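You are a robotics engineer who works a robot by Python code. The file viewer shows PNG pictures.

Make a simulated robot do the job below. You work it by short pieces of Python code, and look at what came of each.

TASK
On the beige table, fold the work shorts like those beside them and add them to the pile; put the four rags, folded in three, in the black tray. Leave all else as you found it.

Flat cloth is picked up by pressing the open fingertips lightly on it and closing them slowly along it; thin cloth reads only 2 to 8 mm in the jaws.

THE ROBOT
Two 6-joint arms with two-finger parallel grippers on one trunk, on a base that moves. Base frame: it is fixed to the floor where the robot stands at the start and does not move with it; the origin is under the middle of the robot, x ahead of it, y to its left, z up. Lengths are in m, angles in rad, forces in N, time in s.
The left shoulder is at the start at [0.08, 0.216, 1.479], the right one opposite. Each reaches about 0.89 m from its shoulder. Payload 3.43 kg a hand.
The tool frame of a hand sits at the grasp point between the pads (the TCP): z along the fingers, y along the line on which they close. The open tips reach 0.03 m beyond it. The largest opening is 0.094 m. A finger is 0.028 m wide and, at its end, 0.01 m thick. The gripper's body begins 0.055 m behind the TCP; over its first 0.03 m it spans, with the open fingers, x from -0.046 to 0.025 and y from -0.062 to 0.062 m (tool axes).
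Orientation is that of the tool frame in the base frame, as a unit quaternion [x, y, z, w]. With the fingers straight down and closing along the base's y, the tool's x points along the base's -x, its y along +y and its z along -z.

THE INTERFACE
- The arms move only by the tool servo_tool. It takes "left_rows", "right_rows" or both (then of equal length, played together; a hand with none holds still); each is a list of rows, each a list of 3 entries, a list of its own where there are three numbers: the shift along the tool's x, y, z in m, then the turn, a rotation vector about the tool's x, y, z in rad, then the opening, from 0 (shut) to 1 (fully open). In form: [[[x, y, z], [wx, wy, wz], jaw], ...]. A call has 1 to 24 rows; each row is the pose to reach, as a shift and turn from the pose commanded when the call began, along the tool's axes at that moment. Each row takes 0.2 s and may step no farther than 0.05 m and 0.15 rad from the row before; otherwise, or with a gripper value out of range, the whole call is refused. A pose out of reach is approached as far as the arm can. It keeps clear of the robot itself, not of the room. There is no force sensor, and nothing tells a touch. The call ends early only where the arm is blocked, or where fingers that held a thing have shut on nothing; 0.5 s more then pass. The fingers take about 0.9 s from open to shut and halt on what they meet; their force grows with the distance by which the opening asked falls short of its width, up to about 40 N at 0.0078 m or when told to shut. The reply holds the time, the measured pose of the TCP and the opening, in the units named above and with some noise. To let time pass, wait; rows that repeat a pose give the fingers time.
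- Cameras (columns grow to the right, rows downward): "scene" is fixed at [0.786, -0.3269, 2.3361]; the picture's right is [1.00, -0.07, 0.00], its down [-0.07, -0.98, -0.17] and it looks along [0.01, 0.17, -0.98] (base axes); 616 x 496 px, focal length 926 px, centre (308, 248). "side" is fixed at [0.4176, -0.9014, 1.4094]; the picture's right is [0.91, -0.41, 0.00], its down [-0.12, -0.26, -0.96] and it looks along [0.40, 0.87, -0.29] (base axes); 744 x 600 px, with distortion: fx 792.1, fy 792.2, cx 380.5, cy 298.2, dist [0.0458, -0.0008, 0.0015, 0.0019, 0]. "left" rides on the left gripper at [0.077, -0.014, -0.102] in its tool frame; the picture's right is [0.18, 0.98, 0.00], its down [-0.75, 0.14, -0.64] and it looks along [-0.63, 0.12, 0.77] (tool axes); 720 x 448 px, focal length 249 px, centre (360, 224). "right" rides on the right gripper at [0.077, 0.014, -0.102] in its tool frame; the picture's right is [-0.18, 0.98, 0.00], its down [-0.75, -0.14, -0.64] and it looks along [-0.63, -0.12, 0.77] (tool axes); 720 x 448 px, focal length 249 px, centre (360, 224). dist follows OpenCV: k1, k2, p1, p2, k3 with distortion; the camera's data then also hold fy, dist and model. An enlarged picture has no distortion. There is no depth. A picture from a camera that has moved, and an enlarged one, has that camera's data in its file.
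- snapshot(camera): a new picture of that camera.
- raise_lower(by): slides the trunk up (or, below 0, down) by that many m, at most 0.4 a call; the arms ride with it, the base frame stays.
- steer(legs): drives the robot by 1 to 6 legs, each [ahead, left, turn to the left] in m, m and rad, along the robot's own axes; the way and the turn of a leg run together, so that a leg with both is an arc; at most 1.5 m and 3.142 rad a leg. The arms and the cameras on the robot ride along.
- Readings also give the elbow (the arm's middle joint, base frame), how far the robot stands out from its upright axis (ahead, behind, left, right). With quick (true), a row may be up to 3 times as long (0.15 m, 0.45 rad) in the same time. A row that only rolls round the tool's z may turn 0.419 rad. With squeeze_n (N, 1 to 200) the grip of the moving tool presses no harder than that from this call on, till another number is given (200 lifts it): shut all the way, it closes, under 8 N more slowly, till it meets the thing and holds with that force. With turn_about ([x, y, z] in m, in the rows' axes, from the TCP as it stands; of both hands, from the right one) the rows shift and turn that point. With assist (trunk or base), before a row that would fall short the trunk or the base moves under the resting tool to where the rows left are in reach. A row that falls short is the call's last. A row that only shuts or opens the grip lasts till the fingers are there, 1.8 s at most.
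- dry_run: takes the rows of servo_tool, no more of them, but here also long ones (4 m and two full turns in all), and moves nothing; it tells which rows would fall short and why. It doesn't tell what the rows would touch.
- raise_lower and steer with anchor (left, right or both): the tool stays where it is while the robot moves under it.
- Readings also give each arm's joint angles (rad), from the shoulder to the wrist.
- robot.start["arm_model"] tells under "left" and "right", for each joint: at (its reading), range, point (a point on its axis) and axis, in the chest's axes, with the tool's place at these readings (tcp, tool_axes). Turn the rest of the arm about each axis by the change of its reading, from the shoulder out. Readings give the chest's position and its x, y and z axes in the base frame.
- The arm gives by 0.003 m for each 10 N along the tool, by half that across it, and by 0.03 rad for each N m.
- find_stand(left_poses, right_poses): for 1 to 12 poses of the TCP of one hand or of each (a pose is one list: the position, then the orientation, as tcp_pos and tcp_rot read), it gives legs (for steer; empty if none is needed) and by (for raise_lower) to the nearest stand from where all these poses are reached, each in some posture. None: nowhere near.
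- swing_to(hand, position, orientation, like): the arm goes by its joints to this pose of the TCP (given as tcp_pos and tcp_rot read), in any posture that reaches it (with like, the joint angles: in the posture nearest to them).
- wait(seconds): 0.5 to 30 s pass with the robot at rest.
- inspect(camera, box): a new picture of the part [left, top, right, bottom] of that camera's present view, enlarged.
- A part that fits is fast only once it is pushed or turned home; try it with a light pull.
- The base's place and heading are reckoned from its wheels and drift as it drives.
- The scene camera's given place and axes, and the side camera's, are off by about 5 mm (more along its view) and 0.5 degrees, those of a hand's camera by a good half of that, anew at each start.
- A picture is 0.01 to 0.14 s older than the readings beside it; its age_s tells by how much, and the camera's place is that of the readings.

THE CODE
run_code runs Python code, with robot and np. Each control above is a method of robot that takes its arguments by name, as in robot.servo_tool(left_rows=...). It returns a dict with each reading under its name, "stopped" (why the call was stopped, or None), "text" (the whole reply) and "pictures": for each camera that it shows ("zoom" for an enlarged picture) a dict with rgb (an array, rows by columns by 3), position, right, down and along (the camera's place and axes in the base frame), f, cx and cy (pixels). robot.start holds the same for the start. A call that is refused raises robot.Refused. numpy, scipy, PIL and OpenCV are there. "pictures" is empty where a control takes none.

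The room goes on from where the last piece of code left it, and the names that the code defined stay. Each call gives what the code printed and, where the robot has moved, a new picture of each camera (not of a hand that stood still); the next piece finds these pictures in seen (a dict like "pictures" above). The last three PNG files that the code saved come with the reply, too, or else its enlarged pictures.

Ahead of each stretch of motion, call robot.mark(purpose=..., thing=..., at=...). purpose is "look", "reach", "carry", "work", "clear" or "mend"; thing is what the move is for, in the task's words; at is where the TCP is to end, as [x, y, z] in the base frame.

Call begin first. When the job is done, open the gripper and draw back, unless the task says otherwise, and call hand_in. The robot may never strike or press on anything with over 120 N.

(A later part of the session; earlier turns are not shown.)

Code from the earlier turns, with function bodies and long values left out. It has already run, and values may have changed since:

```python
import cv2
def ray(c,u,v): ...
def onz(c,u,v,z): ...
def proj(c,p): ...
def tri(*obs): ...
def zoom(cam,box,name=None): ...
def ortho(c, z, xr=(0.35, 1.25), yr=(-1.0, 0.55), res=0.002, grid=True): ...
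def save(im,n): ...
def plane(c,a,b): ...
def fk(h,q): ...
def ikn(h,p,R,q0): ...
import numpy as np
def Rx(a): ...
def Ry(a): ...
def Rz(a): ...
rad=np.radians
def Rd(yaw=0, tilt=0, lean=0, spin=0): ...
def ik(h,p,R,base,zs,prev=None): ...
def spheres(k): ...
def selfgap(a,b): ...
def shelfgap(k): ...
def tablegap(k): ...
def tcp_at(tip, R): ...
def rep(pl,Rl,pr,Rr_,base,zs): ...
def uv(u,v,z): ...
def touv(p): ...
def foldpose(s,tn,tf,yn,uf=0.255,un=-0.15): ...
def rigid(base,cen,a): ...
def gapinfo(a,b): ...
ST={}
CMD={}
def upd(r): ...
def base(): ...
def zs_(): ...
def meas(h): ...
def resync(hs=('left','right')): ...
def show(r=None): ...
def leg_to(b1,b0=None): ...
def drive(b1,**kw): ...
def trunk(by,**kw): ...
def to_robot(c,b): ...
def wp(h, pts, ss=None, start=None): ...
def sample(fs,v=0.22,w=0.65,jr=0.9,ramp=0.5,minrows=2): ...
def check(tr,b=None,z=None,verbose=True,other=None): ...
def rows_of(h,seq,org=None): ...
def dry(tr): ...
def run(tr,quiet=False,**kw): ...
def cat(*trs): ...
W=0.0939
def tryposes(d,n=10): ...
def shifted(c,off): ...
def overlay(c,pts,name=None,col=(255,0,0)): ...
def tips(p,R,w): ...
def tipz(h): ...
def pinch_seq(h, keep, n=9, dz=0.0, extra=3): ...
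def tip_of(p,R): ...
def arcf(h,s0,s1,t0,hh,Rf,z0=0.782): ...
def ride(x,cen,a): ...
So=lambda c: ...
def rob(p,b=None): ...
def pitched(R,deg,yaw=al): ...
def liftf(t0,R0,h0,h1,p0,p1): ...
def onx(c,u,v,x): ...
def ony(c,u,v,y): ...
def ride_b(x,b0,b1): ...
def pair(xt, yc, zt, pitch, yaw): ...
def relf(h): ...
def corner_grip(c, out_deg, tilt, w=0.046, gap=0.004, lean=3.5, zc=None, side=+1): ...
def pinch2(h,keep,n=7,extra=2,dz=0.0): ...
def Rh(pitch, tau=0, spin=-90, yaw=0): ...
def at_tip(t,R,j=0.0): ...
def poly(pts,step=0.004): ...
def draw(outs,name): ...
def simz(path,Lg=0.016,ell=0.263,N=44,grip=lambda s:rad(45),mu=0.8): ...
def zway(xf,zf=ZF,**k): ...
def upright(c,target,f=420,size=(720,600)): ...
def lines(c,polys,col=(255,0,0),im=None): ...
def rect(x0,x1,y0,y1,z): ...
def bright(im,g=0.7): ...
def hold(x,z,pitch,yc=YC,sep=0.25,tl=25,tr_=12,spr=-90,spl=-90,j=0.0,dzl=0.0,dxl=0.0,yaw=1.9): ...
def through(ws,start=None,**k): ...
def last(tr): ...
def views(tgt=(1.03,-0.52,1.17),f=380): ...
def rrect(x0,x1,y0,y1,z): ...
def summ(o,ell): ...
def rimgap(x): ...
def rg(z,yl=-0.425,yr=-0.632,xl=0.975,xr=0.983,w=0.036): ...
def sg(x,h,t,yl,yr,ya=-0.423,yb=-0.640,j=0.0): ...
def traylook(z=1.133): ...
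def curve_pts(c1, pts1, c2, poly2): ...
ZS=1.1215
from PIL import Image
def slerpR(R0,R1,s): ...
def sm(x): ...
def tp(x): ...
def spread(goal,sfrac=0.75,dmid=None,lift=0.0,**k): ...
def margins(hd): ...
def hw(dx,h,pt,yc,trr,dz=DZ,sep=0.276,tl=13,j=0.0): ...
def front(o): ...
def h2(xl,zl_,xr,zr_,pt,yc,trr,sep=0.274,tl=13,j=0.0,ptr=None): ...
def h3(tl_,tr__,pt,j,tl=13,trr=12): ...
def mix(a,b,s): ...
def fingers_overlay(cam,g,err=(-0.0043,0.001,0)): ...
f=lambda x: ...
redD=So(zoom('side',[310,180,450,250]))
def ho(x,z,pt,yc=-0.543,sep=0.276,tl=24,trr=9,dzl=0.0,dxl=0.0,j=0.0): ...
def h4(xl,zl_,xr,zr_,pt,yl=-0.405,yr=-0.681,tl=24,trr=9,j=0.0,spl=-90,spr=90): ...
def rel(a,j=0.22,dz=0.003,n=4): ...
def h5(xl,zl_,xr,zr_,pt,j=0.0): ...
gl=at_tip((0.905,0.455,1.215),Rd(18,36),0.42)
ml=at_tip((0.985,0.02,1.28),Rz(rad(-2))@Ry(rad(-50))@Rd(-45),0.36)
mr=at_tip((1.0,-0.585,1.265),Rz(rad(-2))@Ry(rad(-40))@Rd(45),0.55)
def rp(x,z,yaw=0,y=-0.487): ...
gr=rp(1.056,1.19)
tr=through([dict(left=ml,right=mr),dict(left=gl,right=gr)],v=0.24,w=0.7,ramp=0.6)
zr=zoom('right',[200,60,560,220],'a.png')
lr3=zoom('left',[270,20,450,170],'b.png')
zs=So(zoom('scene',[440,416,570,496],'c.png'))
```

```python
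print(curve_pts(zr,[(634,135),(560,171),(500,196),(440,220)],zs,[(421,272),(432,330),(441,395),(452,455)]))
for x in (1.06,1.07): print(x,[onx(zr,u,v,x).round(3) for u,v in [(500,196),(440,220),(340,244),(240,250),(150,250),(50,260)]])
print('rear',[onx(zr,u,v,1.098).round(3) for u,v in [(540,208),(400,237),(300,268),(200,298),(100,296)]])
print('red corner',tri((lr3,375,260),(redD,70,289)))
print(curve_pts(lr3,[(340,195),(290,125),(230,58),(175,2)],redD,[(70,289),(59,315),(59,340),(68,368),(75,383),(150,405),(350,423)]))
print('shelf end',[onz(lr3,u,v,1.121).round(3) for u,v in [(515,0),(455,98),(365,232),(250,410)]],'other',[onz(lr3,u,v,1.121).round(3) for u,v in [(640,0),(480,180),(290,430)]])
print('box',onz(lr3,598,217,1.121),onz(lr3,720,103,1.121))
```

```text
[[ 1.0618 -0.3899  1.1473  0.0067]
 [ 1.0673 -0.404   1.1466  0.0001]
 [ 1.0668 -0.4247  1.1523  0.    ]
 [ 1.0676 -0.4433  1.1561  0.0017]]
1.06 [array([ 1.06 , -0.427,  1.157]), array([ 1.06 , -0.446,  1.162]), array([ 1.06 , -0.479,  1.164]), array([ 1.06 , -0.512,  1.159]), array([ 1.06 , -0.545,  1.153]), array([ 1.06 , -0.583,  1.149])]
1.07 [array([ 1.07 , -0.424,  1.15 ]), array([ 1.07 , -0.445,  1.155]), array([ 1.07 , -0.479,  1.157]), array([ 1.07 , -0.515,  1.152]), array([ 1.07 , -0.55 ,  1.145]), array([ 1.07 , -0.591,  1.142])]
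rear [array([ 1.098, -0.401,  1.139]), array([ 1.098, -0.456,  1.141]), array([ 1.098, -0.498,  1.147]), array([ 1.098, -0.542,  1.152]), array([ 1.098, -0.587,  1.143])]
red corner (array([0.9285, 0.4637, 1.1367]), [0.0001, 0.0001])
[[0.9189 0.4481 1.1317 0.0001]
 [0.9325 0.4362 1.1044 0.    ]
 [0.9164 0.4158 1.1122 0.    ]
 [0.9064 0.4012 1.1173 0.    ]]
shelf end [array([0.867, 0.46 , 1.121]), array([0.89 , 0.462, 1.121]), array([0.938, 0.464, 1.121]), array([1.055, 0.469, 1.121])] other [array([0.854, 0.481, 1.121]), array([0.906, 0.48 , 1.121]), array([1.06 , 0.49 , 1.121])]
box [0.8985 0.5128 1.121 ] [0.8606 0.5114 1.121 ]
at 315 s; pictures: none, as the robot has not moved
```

```python
cr=np.array([0.9285,0.4637,1.1215])
G=corner_grip(cr+[0.003-0.005,0.001,0],108,14,w=0.029,gap=0.012,lean=2,zc=ZS-0.0015,side=+1)
print(G[0],tp(G));check(dict(left=[G,G]))
hov=(G[0]+[-0.004,0,0.04],G[1],G[2]);check(dict(left=[hov,hov]))
save(fingers_overlay(lr3,G,err=(-0.003,0,0)),'a.png')
t1=through([dict(right=rp(1.056,1.1525),left=hov)],v=0.06,w=0.4,ramp=0.5)
t2=through([dict(right=rp(1.0815,1.154,yaw=-4))],start=dict(right=rp(1.056,1.1525)),v=0.028,ramp=0.4)
check(t1);check(t2);print(min(rimgap(x) for x in t1['right']+t2['right']))
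```

```text
[0.9329 0.4654 1.1525] [0.9402 0.4666 1.1234]
2 rows {'self': (0.361, 0), 'Lreach': (0.055, 0), 'Llim': (0.23, 1), 'Lshelf': (-0.0, 1), 'Ltable': (0.419, 1), 'Lsing': (1.777, 0), 'L-dq': (-0.0, 1)}
2 rows {'self': (0.363, 1), 'Lreach': (0.062, 0), 'Llim': (0.14, 0), 'Lshelf': (0.04, 1), 'Ltable': (0.432, 1), 'Lsing': (1.867, 1), 'L-dq': (-0.0, 1)}
8 rows {'self': (0.358, 0), 'Lreach': (0.062, 7), 'Llim': (0.126, 4), 'Lshelf': (0.04, 7), 'Ltable': (0.358, 0), 'Lsing': (1.838, 0), 'Rreach': (0.04, 7), 'Rlim': (0.572, 0), 'Rshelf': (0.027, 7), 'Rtable': (0.419, 7), 'Rsing': (1.365, 7), 'L-dq': (-0.111, 5), 'R-dq': (-0.013, 4)}
7 rows {'self': (0.356, 6), 'Rreach': (0.016, 6), 'Rlim': (0.624, 6), 'Rshelf': (0.027, 0), 'Rtable': (0.419, 1), 'Rsing': (1.233, 6), 'R-dq': (-0.048, 4)}
0.005140230546103467
at 315 s; pictures: a.png
```

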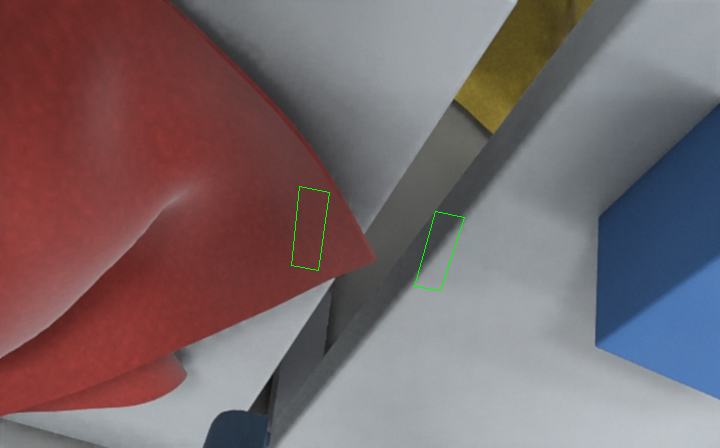

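```python
robot.mark(purpose="mend",thing="orange rag",at=[float(v) for v in rp(1.0815,1.154)[0]])
r=run(t1)
zr=zoom('right',[180,40,580,240],'a.png')
r=run(t2)
zs=So(zoom('scene',[440,416,570,496],'b.png'))
lr4=zoom('left',[280,70,450,210],'c.png')
```

```text
t 316.7 base [ 0.2714 -0.1254 -0.217 ] zs 1.429 | L [0.9253 0.4659 1.1925] err(mm) [-3.6  0.5  0. ] 0.5deg w 0.0297 | R [ 1.0402 -0.4874  1.1763] err(mm) [ 0.5 -0.4 -1.4] 0.3deg w 0.0798
t 318.4 base [ 0.2714 -0.1254 -0.217 ] zs 1.429 | L [0.9252 0.4661 1.1923] err(mm) [-3.7  0.7 -0.2] 0.5deg w 0.0297 | R [ 1.0662 -0.4866  1.1784] err(mm) [ 1.  -0.7 -0.8] 0.2deg w 0.0798
at 318 s; pictures: scene, right, left, side, a.png, b.png, c.png
```

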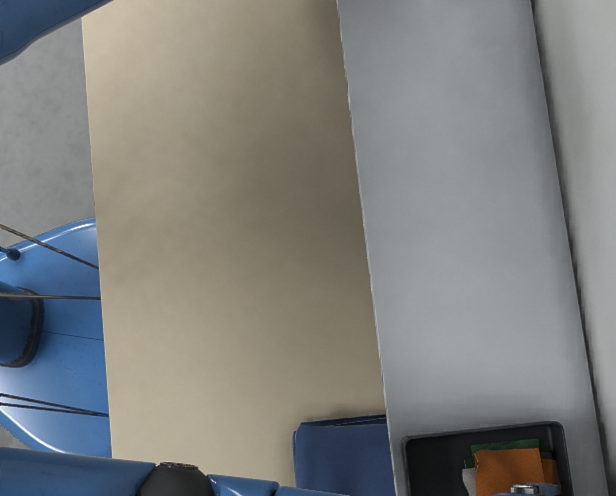

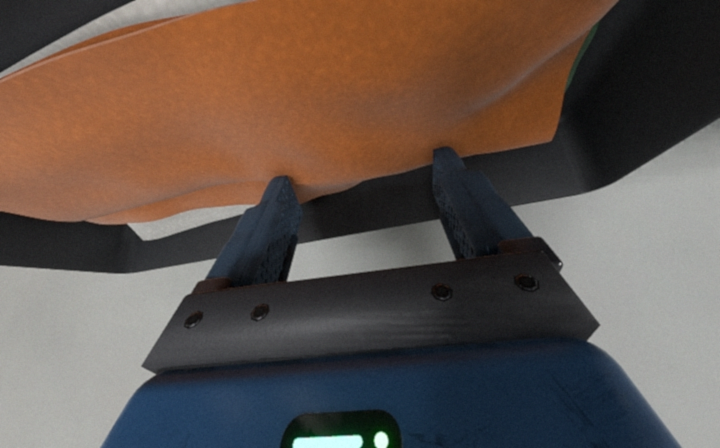

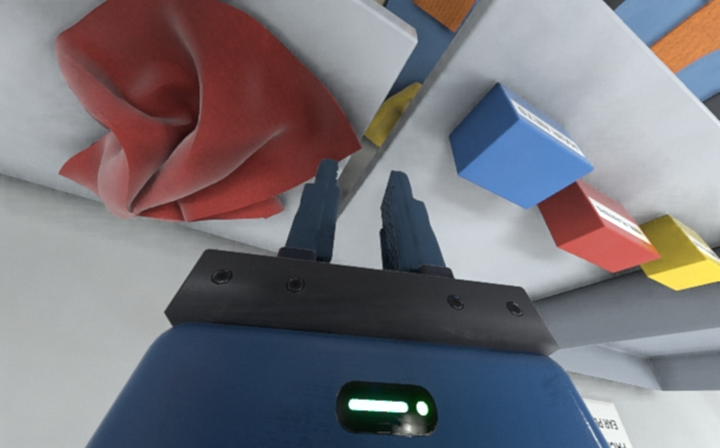

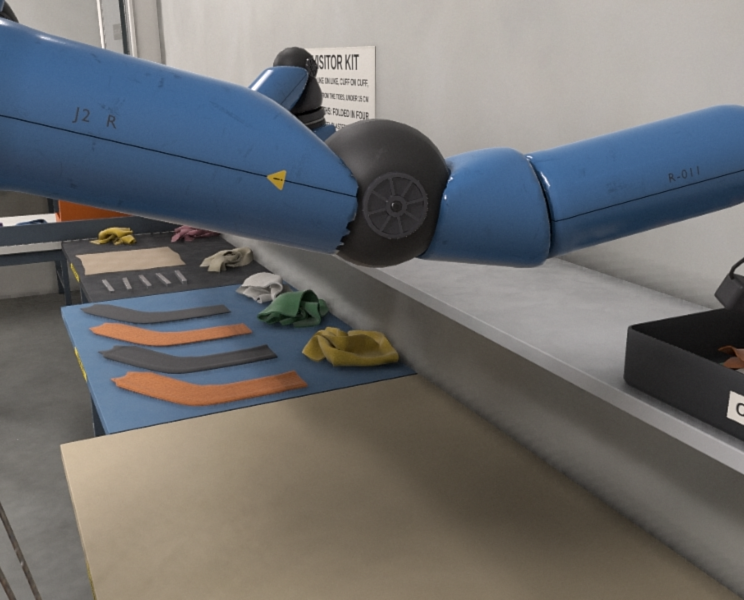

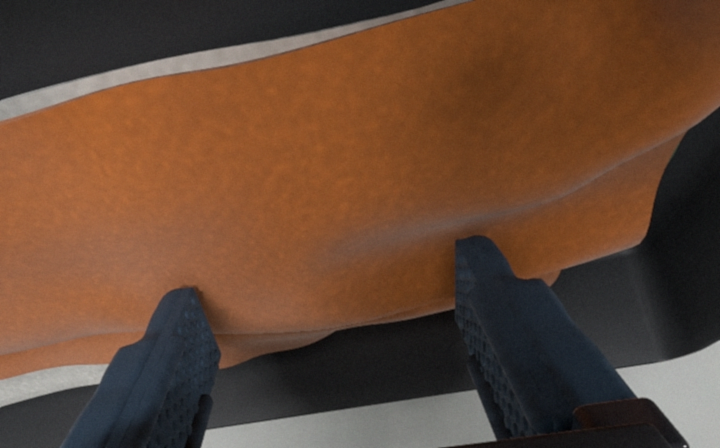

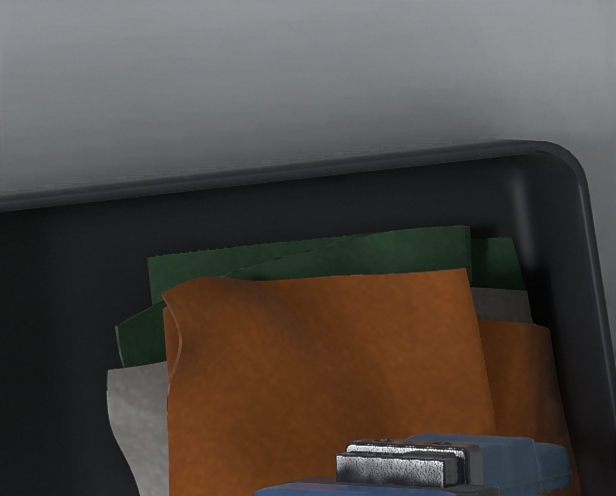

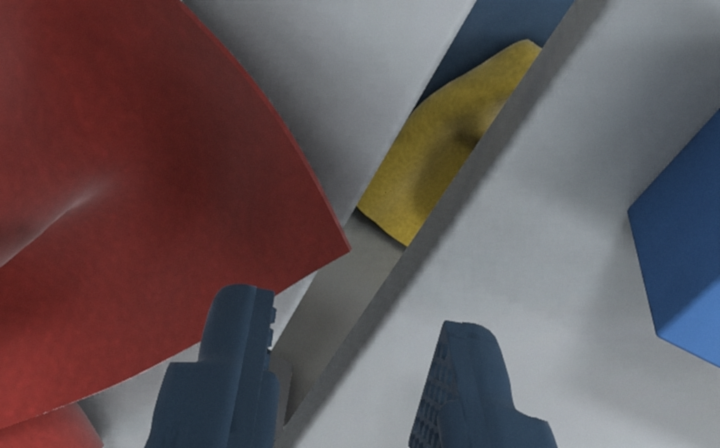

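```python
c,e=tri((lr3,375,260),(lr4,351,250));print(c,e)
print('shelf end',[onz(lr4,u,v,1.121).round(3) for u,v in [(475,0),(360,205),(275,345)]],'other',[onz(lr4,u,v,1.121).round(3) for u,v in [(610,0),(450,215),(300,420)]])
print('edges',onz(lr4,300,165,1.129),onz(lr4,270,295,1.133))
G=corner_grip(np.array([c[0]-0.001,c[1]+0.002,1.1215]),110,12,w=0.027,gap=0.009,lean=2,zc=ZS-0.0015,side=+1)
G=(G[0]+[0.0036-0.004,-0.0006,0],G[1],G[2])
im=fingers_overlay(lr4,G,err=(-0.0036,0.0006,0))
u=proj(lr4,np.array([[c[0]-0.001,c[1]+0.002,1.124]]))[0];cv2.circle(im,(int(u[0]),int(u[1])),4,(255,255,0),1)
save(im,'a.png')
```

```text
[0.9245 0.462  1.1404] [0.0001, 0.0001]
shelf end [array([0.881, 0.461, 1.121]), array([0.927, 0.464, 1.121]), array([0.973, 0.465, 1.121])] other [array([0.87 , 0.481, 1.121]), array([0.918, 0.482, 1.121]), array([0.996, 0.483, 1.121])]
edges [0.9203 0.4474 1.129 ] [0.9494 0.4547 1.133 ]
at 318 s; pictures: a.png
```

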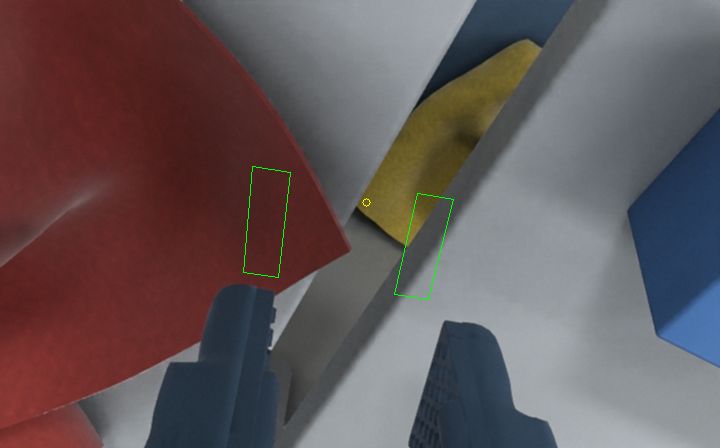

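```python
G=corner_grip(np.array([0.9235,0.4645,1.1215]),110,12,w=0.029,gap=0.011,lean=2,zc=ZS-0.001,side=+1)
G=(G[0]+[-0.002,-0.0006,0],G[1],G[2])
L0=CMD['left']
ws=[dict(left=mix(L0,G,0.12),right=rp(1.079,1.185,yaw=-4)),
    dict(left=mix(L0,G,0.5),right=at_tip((1.0,-0.43,1.28),Rd(6,50),0.65)),
    dict(left=G,right=at_tip((0.87,-0.30,1.33),Rd(25,80),0.4))]
tr=through(ws,v=0.2,w=0.6,ramp=0.7)
check(tr);print([round(rimgap(x),3) for x in tr['right'][:8]])
if 'every row' in dry(tr)['text']:
    robot.mark(purpose="reach",thing="red rag",at=[float(v) for v in G[0]])
    r=run(tr)
    lr5=zoom('left',[300,110,430,210],'a.png')
```

```text
13 rows {'self': (0.359, 12), 'Lreach': (0.053, 12), 'Llim': (0.142, 0), 'Lshelf': (0.0, 12), 'Ltable': (0.422, 11), 'Lsing': (1.802, 12), 'Rreach': (0.018, 0), 'Rlim': (0.325, 12), 'Rshelf': (0.037, 0), 'Rtable': (0.275, 12), 'Rsing': (1.252, 0), 'L-dq': (-0.007, 5), 'R-dq': (-0.258, 3)}
[0.005, 0.013, 0.044, 0.07, 0.081, 0.093, 0.104, 0.116]
DRY: every row is in reach
t 321.5 base [ 0.2714 -0.1254 -0.217 ] zs 1.429 | L [0.9256 0.4653 1.1533] err(mm) [-3.7  1.1  0.6] 0.2deg w 0.0297 | R [ 0.8439 -0.312   1.3338] err(mm) [ 0.7  0.5 -1.4] 0.5deg w 0.0378
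at 321 s; pictures: scene, right, left, side, a.png
```

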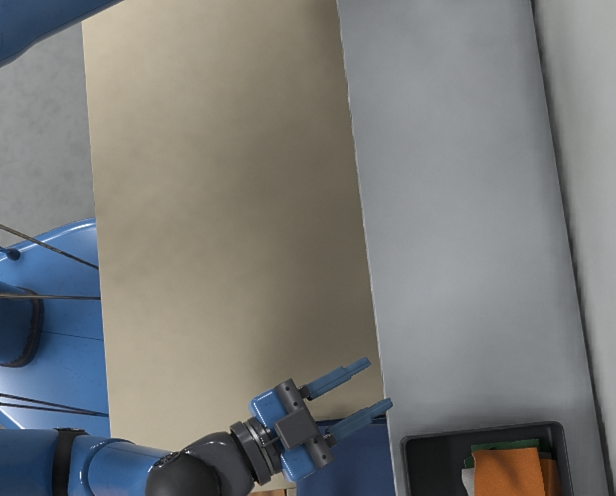

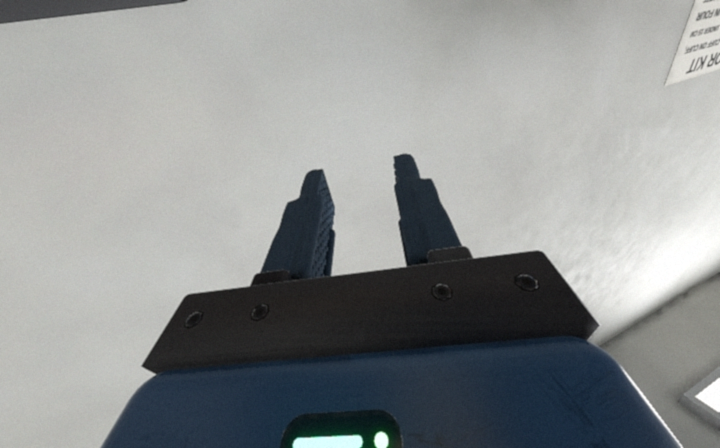

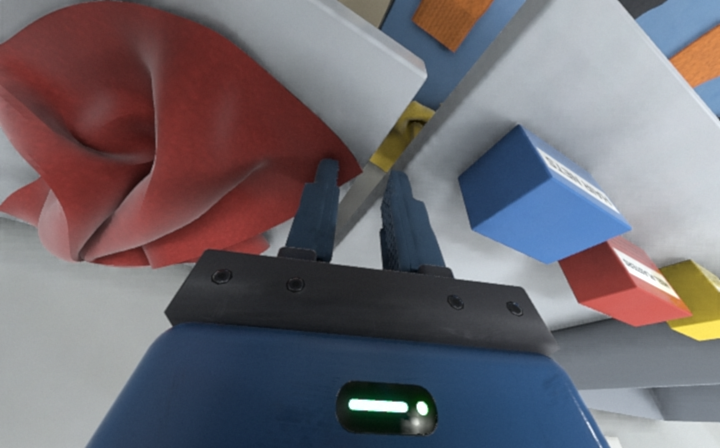

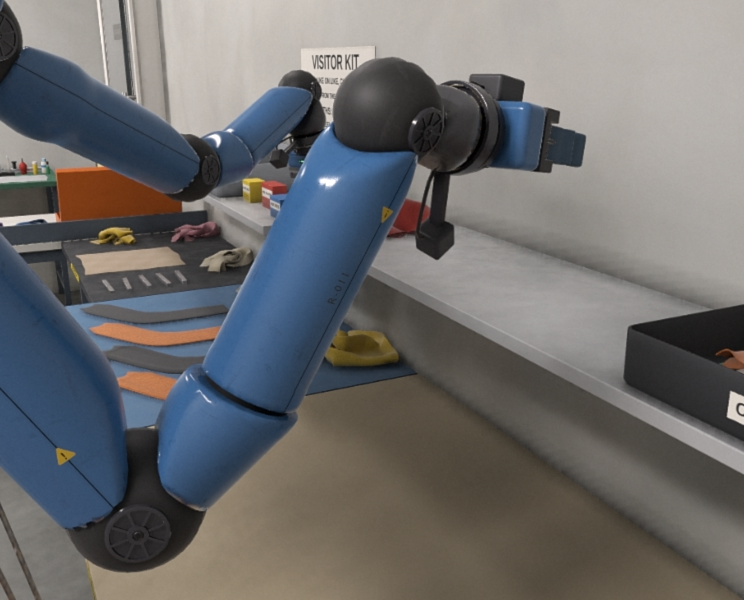

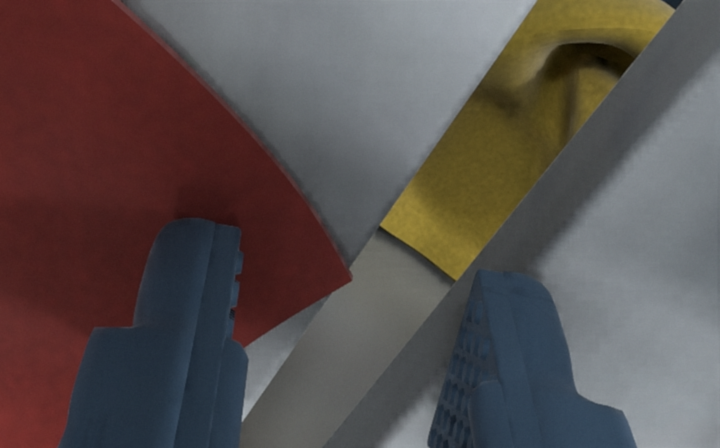

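```python
p0,R0,j0=CMD['left']
loc=lambda w: np.array([0.010,-w/2,0.03])
pin=p0+R0@loc(j0*W)
rows=[]
for i in range(1,10):
    s=min(1,i/7);w=j0*W*(1-s);we=max(w,0.003)
    R=Rd(20,12,-(2+4*min(1,i/3)))
    rows.append((pin+[0,0,-0.001*min(1,i/3)]-R@loc(we),R,w/W))
print(np.abs(Rd(20,12,-2)-R0).max(),[ (x[0]-p0).round(4) for x in rows[::2]])
r=run(dict(left=rows))
lr5=zoom('left',[300,110,430,210],'a.png')
```

```text
2.220446049250313e-16 [array([ 0.0005, -0.0013, -0.0006]), array([ 0.0014, -0.0038, -0.0015]), array([ 0.0028, -0.0077, -0.0011]), array([ 0.0037, -0.0102, -0.0008]), array([ 0.0037, -0.0102, -0.0008])]
t 324.1 base [ 0.2714 -0.1254 -0.217 ] zs 1.429 | L [0.9291 0.4549 1.1534] err(mm) [-3.9  0.8  1.5] 0.6deg w 0.0015 | R [ 0.8439 -0.3124  1.3339] err(mm) [ 0.7  0.1 -1.3] 0.5deg w 0.0378
at 324 s; pictures: scene, left, side, a.png
```

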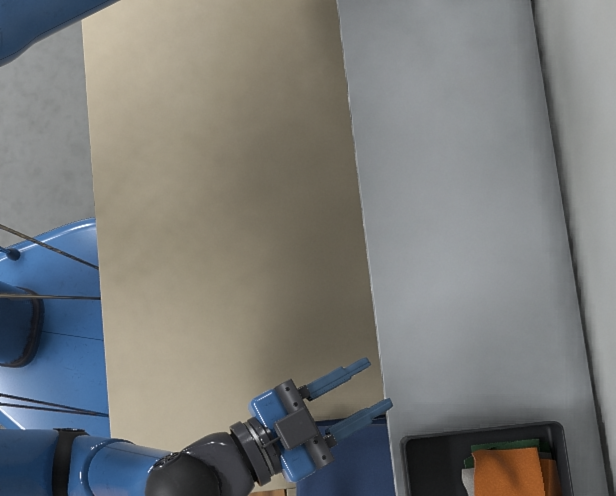

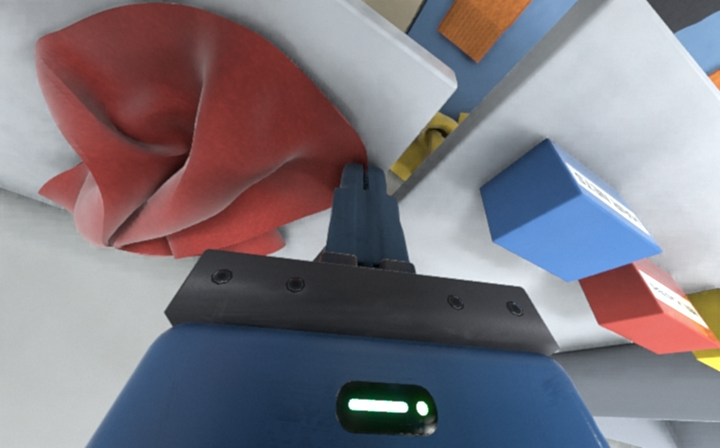

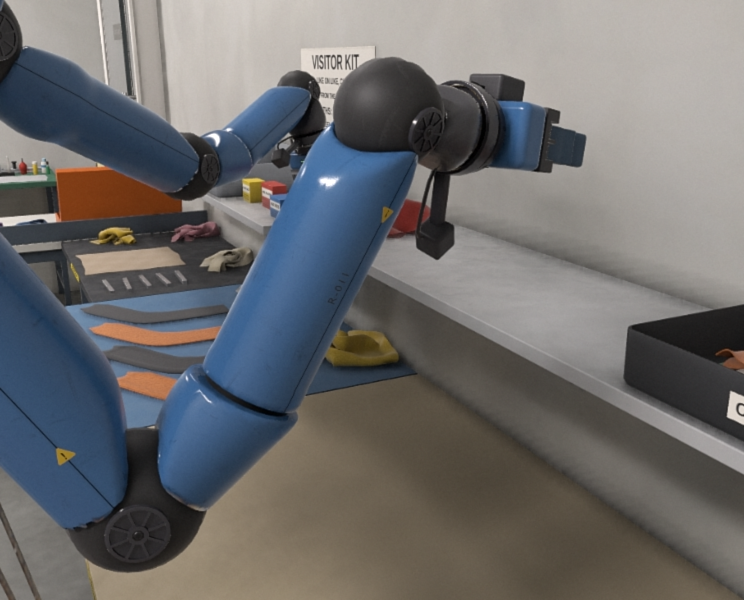

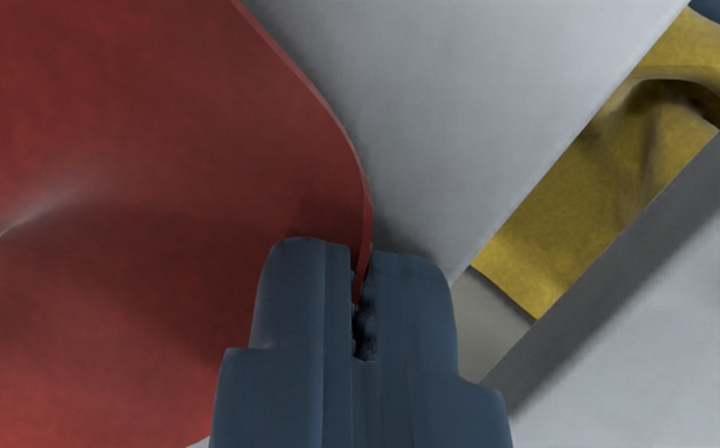

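```python
gl=at_tip((1.02,-0.10,1.565),Rh(65,10,75),0)
ws=[dict(left=at_tip((0.945,0.44,1.17),Rd(18,24,-4),0)),
    dict(left=at_tip((0.985,0.36,1.33),Rz(rad(12))@Ry(rad(-50))@Rd(15),0)),
    dict(left=at_tip((1.02,0.2,1.51),Rz(rad(3))@Ry(rad(-64))@Rd(40),0)),
    dict(left=gl)]
tr=through(ws,v=0.18,w=0.6,ramp=0.9)
check(tr)
if 'every row' in dry(tr)['text']:
    robot.mark(purpose="carry",thing="red rag",at=[float(v) for v in gl[0]])
    r=run(tr)
```

```text
27 rows {'self': (0.186, 26), 'Lreach': (0.057, 0), 'Llim': (0.053, 20), 'Lshelf': (0.003, 0), 'Ltable': (0.381, 5), 'Lsing': (1.787, 8), 'L-dq': (-0.134, 3)}
DRY: every row is in reach
t 331.4 base [ 0.2714 -0.1253 -0.217 ] zs 1.429 | L [ 0.9924 -0.0943  1.5764] err(mm) [-0.8  0.5 -1.1] 0.2deg w 0.0009 | R [ 0.8444 -0.312   1.3337] err(mm) [ 1.2  0.5 -1.5] 0.5deg w 0.0378
at 332 s; pictures: scene, left, side
```

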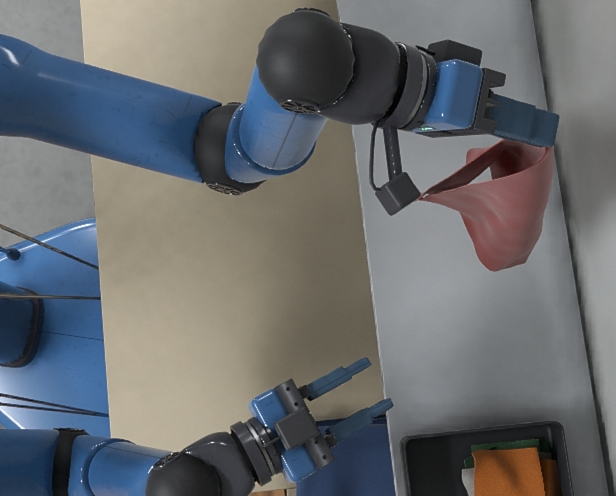

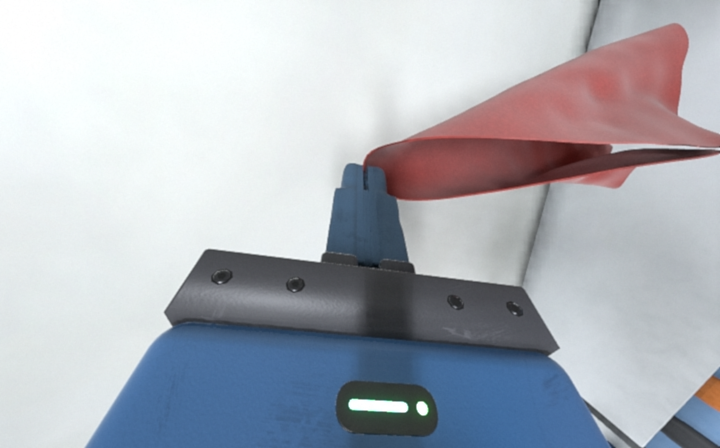

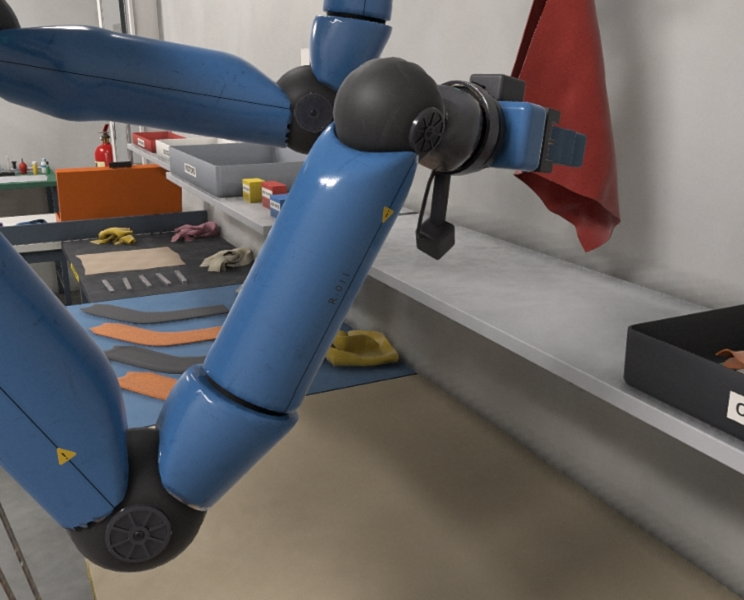

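```python
robot.wait(seconds=1.0)
zso=So(zoom('scene',[400,140,520,240],'a.png'))
zr=zoom('right',[330,90,520,270],'b.png')
zl=zoom('left',[580,100,720,200],'c.png')
zg=zoom('left',[320,130,420,210])
print(ST['left_opening'] if 'left_opening' in ST else [ (k,v) for k,v in ST.items() if 'open' in k or 'width' in k])
```

```text
[('left_gripper_width', 0.0009), ('right_gripper_width', 0.0378)]
at 336 s; pictures: scene, side, a.png, b.png, c.png
```

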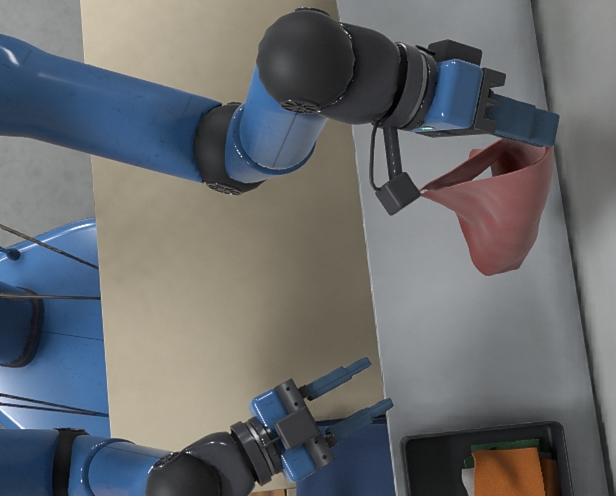

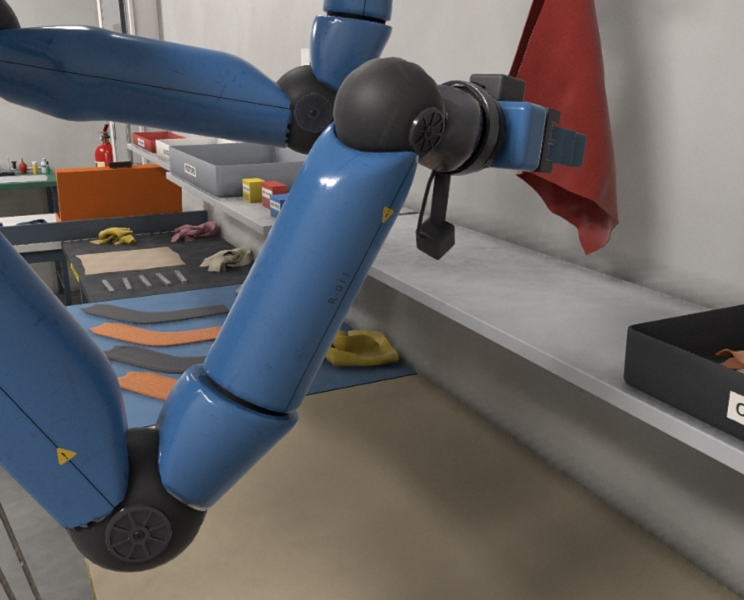

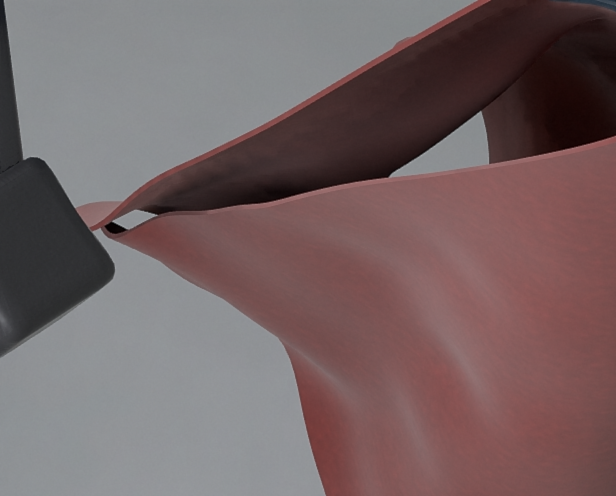

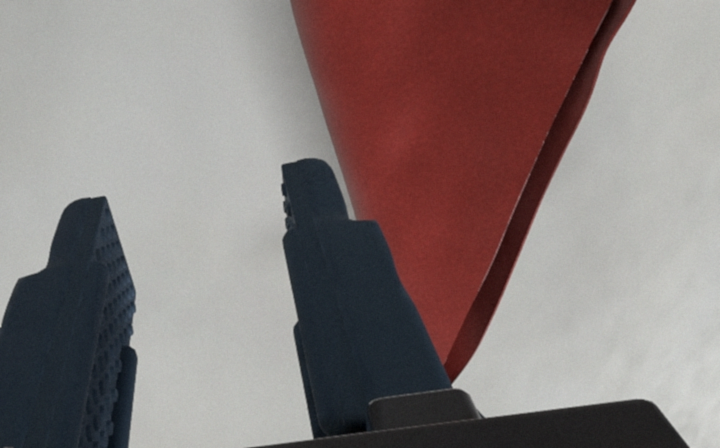

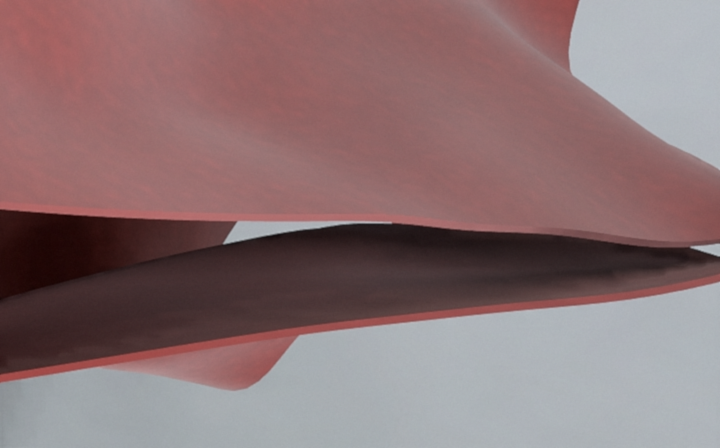

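```python
r_=robot.snapshot(camera='right')['pictures']['right'];l=robot.snapshot(camera='left')['pictures']['left']
zr=zoom('right',[400,0,620,150],'a.png');Image.fromarray(zg['rgb']).save('b.png')
zso2=So(zoom('scene',[405,170,465,220],'c.png'))
eA=[(616,138),(520,160),(390,178),(300,196),(220,209),(160,215),(125,232),(112,235),(102,228)]
eB=[(480,0),(380,57),(280,115),(200,157),(150,183),(110,215),(92,230)]
print(curve_pts(zl,[(0,206),(150,215),(300,219),(400,222),(500,230),(600,238),(680,244),(719,241)],zso,eA))
print(curve_pts(zl,[(0,378),(150,358),(300,334),(450,317),(600,301),(680,288),(719,280)],zso,eB))
```

```text
[[ 1.0314 -0.0858  1.3512  0.    ]
 [ 0.9902 -0.097   1.385   0.    ]
 [ 0.966  -0.1033  1.3999  0.    ]
 [ 0.9494 -0.1095  1.4208  0.    ]
 [ 0.9384 -0.1124  1.4307  0.    ]
 [ 0.9309 -0.1132  1.432   0.    ]
 [ 0.9337 -0.1051  1.3928  0.    ]
 [ 0.932  -0.1049  1.3877  0.    ]]
[[ 0.9973 -0.0687  1.398   0.    ]
 [ 0.9769 -0.0788  1.3986  0.    ]
 [ 0.9489 -0.0983  1.4345  0.    ]
 [ 0.9359 -0.1052  1.4407  0.    ]
 [ 0.9293 -0.1062  1.4283  0.    ]
 [ 0.9291 -0.1033  1.4062  0.    ]
 [ 0.9274 -0.1041  1.4032  0.0001]]
at 336 s; pictures: a.png, b.png, c.png
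```

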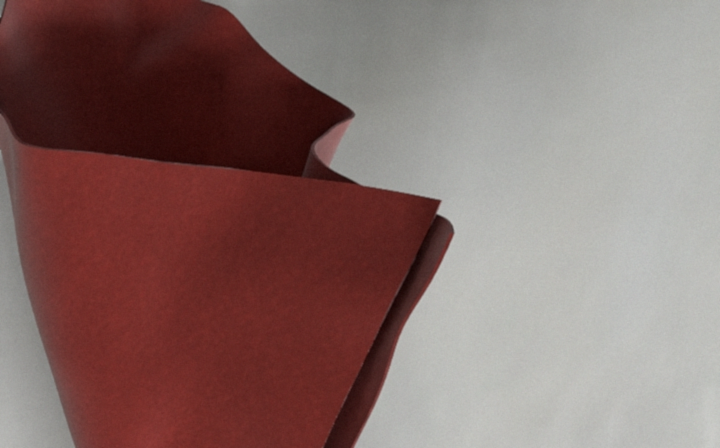

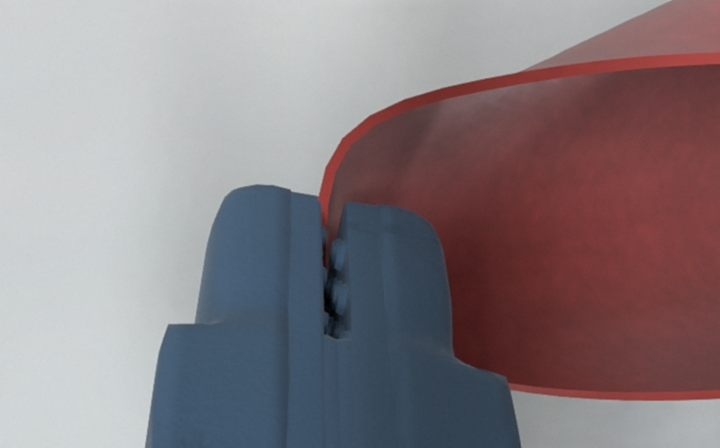

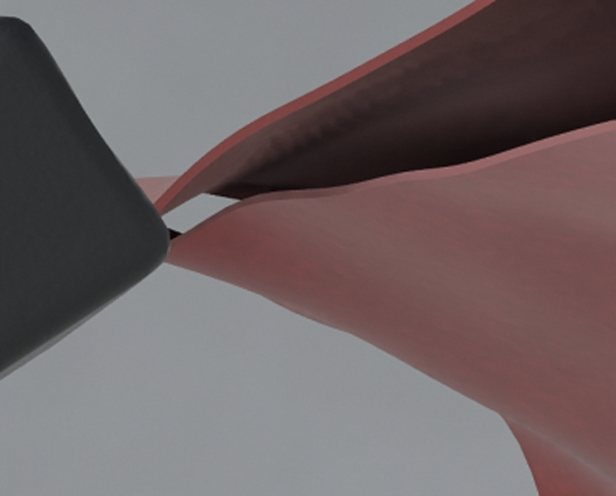

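```python
zl=zoom('left',[520,100,720,220],'a.png')
print('cA',tri((zr,441,200),(zso2,160,257)))
eA2=[(616,124),(470,165),(330,191),(245,201),(200,223),(160,257)]
eB2=[(490,0),(370,65),(250,120),(200,160),(160,205),(140,235)]
rA=[(441,200),(420,245),(395,300),(370,350),(345,405),(325,447)]
rB=[(440,216),(454,233),(430,280),(403,325),(385,380),(358,447)]
print('A',curve_pts(zr,rA,zso2,eA2))
print('B',curve_pts(zr,rB[1:],zso2,eB2))
print('lowerA',curve_pts(zr,[(400,192),(350,184),(300,177),(200,164),(100,155)],zso2,[(160,257),(260,294),(350,333),(430,376),(500,413),(530,470)]))
```

```text
cA (array([ 0.9334, -0.0887,  1.2928]), [0.0082, 0.0082])
A [[ 0.9335 -0.0886  1.2928  0.0082]
 [ 0.9334 -0.0923  1.3045  0.0063]
 [ 0.9333 -0.097   1.3197  0.004 ]
 [ 0.9333 -0.1018  1.3343  0.0014]
 [ 0.9384 -0.1028  1.3529  0.    ]
 [ 0.9434 -0.1049  1.3683  0.    ]]
B [[ 0.9294 -0.0875  1.3026  0.009 ]
 [ 0.9319 -0.0885  1.3156  0.0069]
 [ 0.9327 -0.0927  1.3283  0.0041]
 [ 0.9313 -0.0976  1.3451  0.0027]
 [ 0.9301 -0.1043  1.3666  0.0001]]
lowerA [[ 0.9387 -0.0911  1.2886  0.0024]
 [ 0.9506 -0.0959  1.2838  0.    ]
 [ 0.9653 -0.1024  1.2788  0.    ]
 [ 0.9875 -0.1203  1.2686  0.0042]
 [ 0.9985 -0.1334  1.2602  0.0216]]
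at 336 s; pictures: a.png
```

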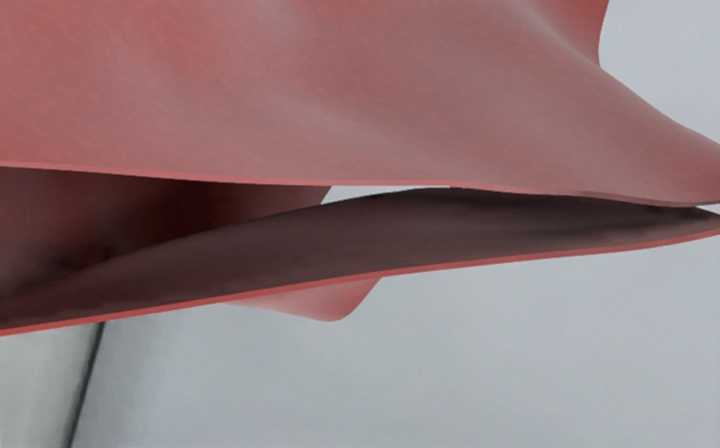

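```python
gl=at_tip((1.035,-0.115,1.57),Rz(rad(22))@Rh(65,10,75),0)
Rg=Rd(10,86)
pre=at_tip((0.897,-0.15,1.30),Rg,0.3)
tr=through([dict(left=gl,right=pre)],v=0.1,w=0.25,ramp=0.8)
check(tr)
for x in (0.93,0.97): check(dict(left=[gl]*2,right=[at_tip((x,-0.14,1.295),Rg,0.3)]*2))
if 'every row' in dry(tr)['text']:
    robot.mark(purpose="reach",thing="red rag",at=[0.94,-0.135,1.295])
    r=run(tr)
    robot.wait(seconds=1.0)
    zr=zoom('right',[290,60,490,230],'a.png')
    zso=So(zoom('scene',[405,175,505,265],'b.png'))
    zsd=So(zoom('side',[480,90,600,210],'c.png'))
```

```text
13 rows {'self': (-0.003, 12), 'Lreach': (0.144, 12), 'Llim': (0.137, 0), 'Lshelf': (0.21, 0), 'Ltable': (0.518, 0), 'Lsing': (1.772, 12), 'Rreach': (0.27, 12), 'Rlim': (0.321, 2), 'Rshelf': (0.135, 12), 'Rtable': (0.264, 7), 'Rsing': (0.944, 12), 'L-dq': (-0.057, 4), 'R-dq': (-0.097, 8)}
2 rows {'self': (-0.006, 0), 'Lreach': (0.144, 0), 'Llim': (0.235, 1), 'Lshelf': (0.24, 1), 'Ltable': (0.538, 0), 'Lsing': (1.772, 0), 'Rreach': (0.236, 1), 'Rlim': (0.63, 1), 'Rshelf': (0.107, 0), 'Rtable': (0.278, 0), 'Rsing': (0.879, 0), 'L-dq': (-0.0, 1), 'R-dq': (-0.0, 1)}
2 rows {'self': (-0.004, 1), 'Lreach': (0.144, 0), 'Llim': (0.235, 1), 'Lshelf': (0.24, 1), 'Ltable': (0.538, 0), 'Lsing': (1.772, 0), 'Rreach': (0.2, 0), 'Rlim': (0.773, 0), 'Rshelf': (0.084, 0), 'Rtable': (0.294, 0), 'Rsing': (0.813, 0), 'L-dq': (-0.0, 1), 'R-dq': (-0.0, 1)}
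DRY: every row is in reach
t 339.3 base [ 0.2714 -0.1254 -0.217 ] zs 1.429 | L [ 1.0067 -0.1192  1.5814] err(mm) [-1.5  1.  -1.1] 0.5deg w 0.0009 | R [ 0.8682 -0.1592  1.3012] err(mm) [ 0.7 -4.  -0.9] 0.5deg w 0.0288 STOPPED: stopped in row 13 (left hand): the arm was blocked (arm near the other arm); the commanded pose is now the measured one
t: 339.3
left_tcp_pos: [1.0067, -0.1192, 1.5814]
left_tcp_rot: [0.595, -0.594, 0.306, -0.446]
left_gripper_width: 0.0009
left_joint angles: [-0.265, 1.312, 0.0, 1.541, -0.606, -1.765, 1.566]
left_elbow: [0.711, -0.095, 1.373]
right_tcp_pos: [0.8682, -0.1592, 1.3012]
right_tcp_rot: [-0.068, 0.728, 0.06, 0.679]
right_gripper_width: 0.0288
right_joint angles: [-0.616, 0.353, 0.0, 2.065, -0.278, -0.937, 0.178]
right_elbow: [0.448, -0.289, 1.102]
left joints allow a turn about the tool's z of: [4.538
Traceback (most recent call last):
  File "code215", line 9, in <module>
    r=run(tr)
RuntimeError: move fell short
at 339 s; pictures: scene, right, left, side
```

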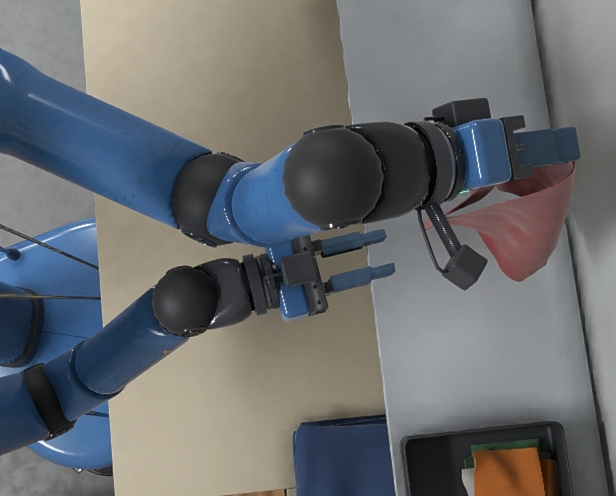

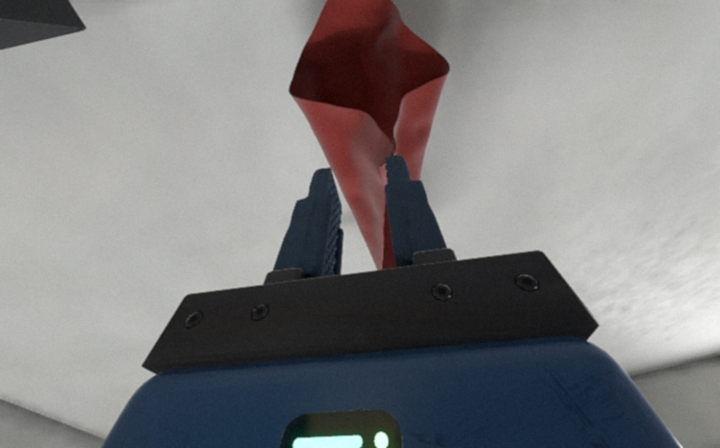

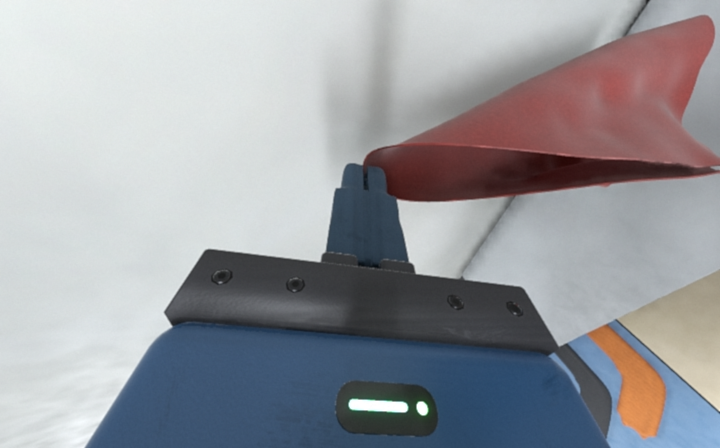

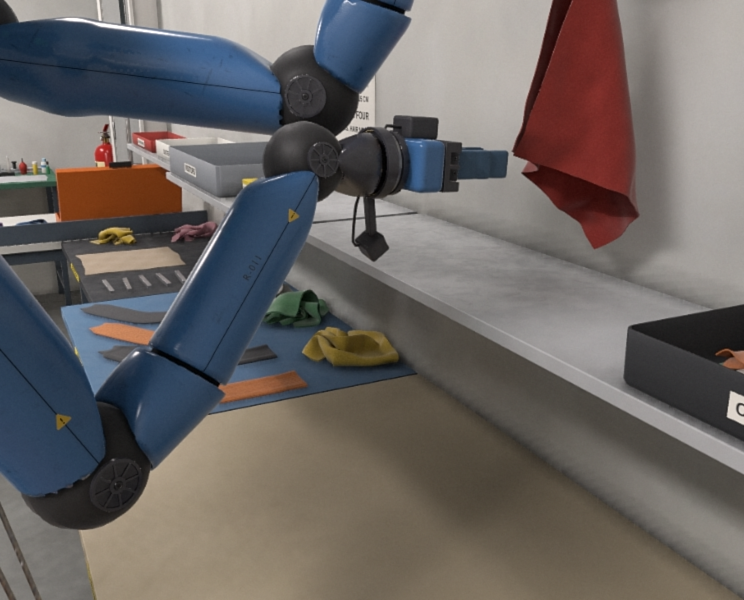

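```python
print(meas('left')[0],meas('right')[0],CMD['left'][0],CMD['right'][0],CMD['left'][2],CMD['right'][2])
for h in ('left','right'):
    p,R=meas(h);CMD[h]=[p.copy(),R.copy(),0.0 if h=='left' else 0.3]
w=robot.wait(seconds=1.0);print(w['left_tcp_pos'],w['right_tcp_pos'],w['left_gripper_width'])
zr=zoom('right',[330,90,450,210],'a.png')
zso=So(zoom('scene',[405,185,495,255],'b.png'))
zsd=So(zoom('side',[490,100,590,200],'c.png'))
```

```text
[ 1.0067 -0.1192  1.5814] [ 0.8682 -0.1592  1.3012] [ 1.0067 -0.1192  1.5814] [ 0.8682 -0.1592  1.3012] 0.0 0.3
[1.0068, -0.1186, 1.5812] [0.8682, -0.1589, 1.3011] 0.0009
at 340 s; pictures: scene, side, a.png, b.png, c.png
```

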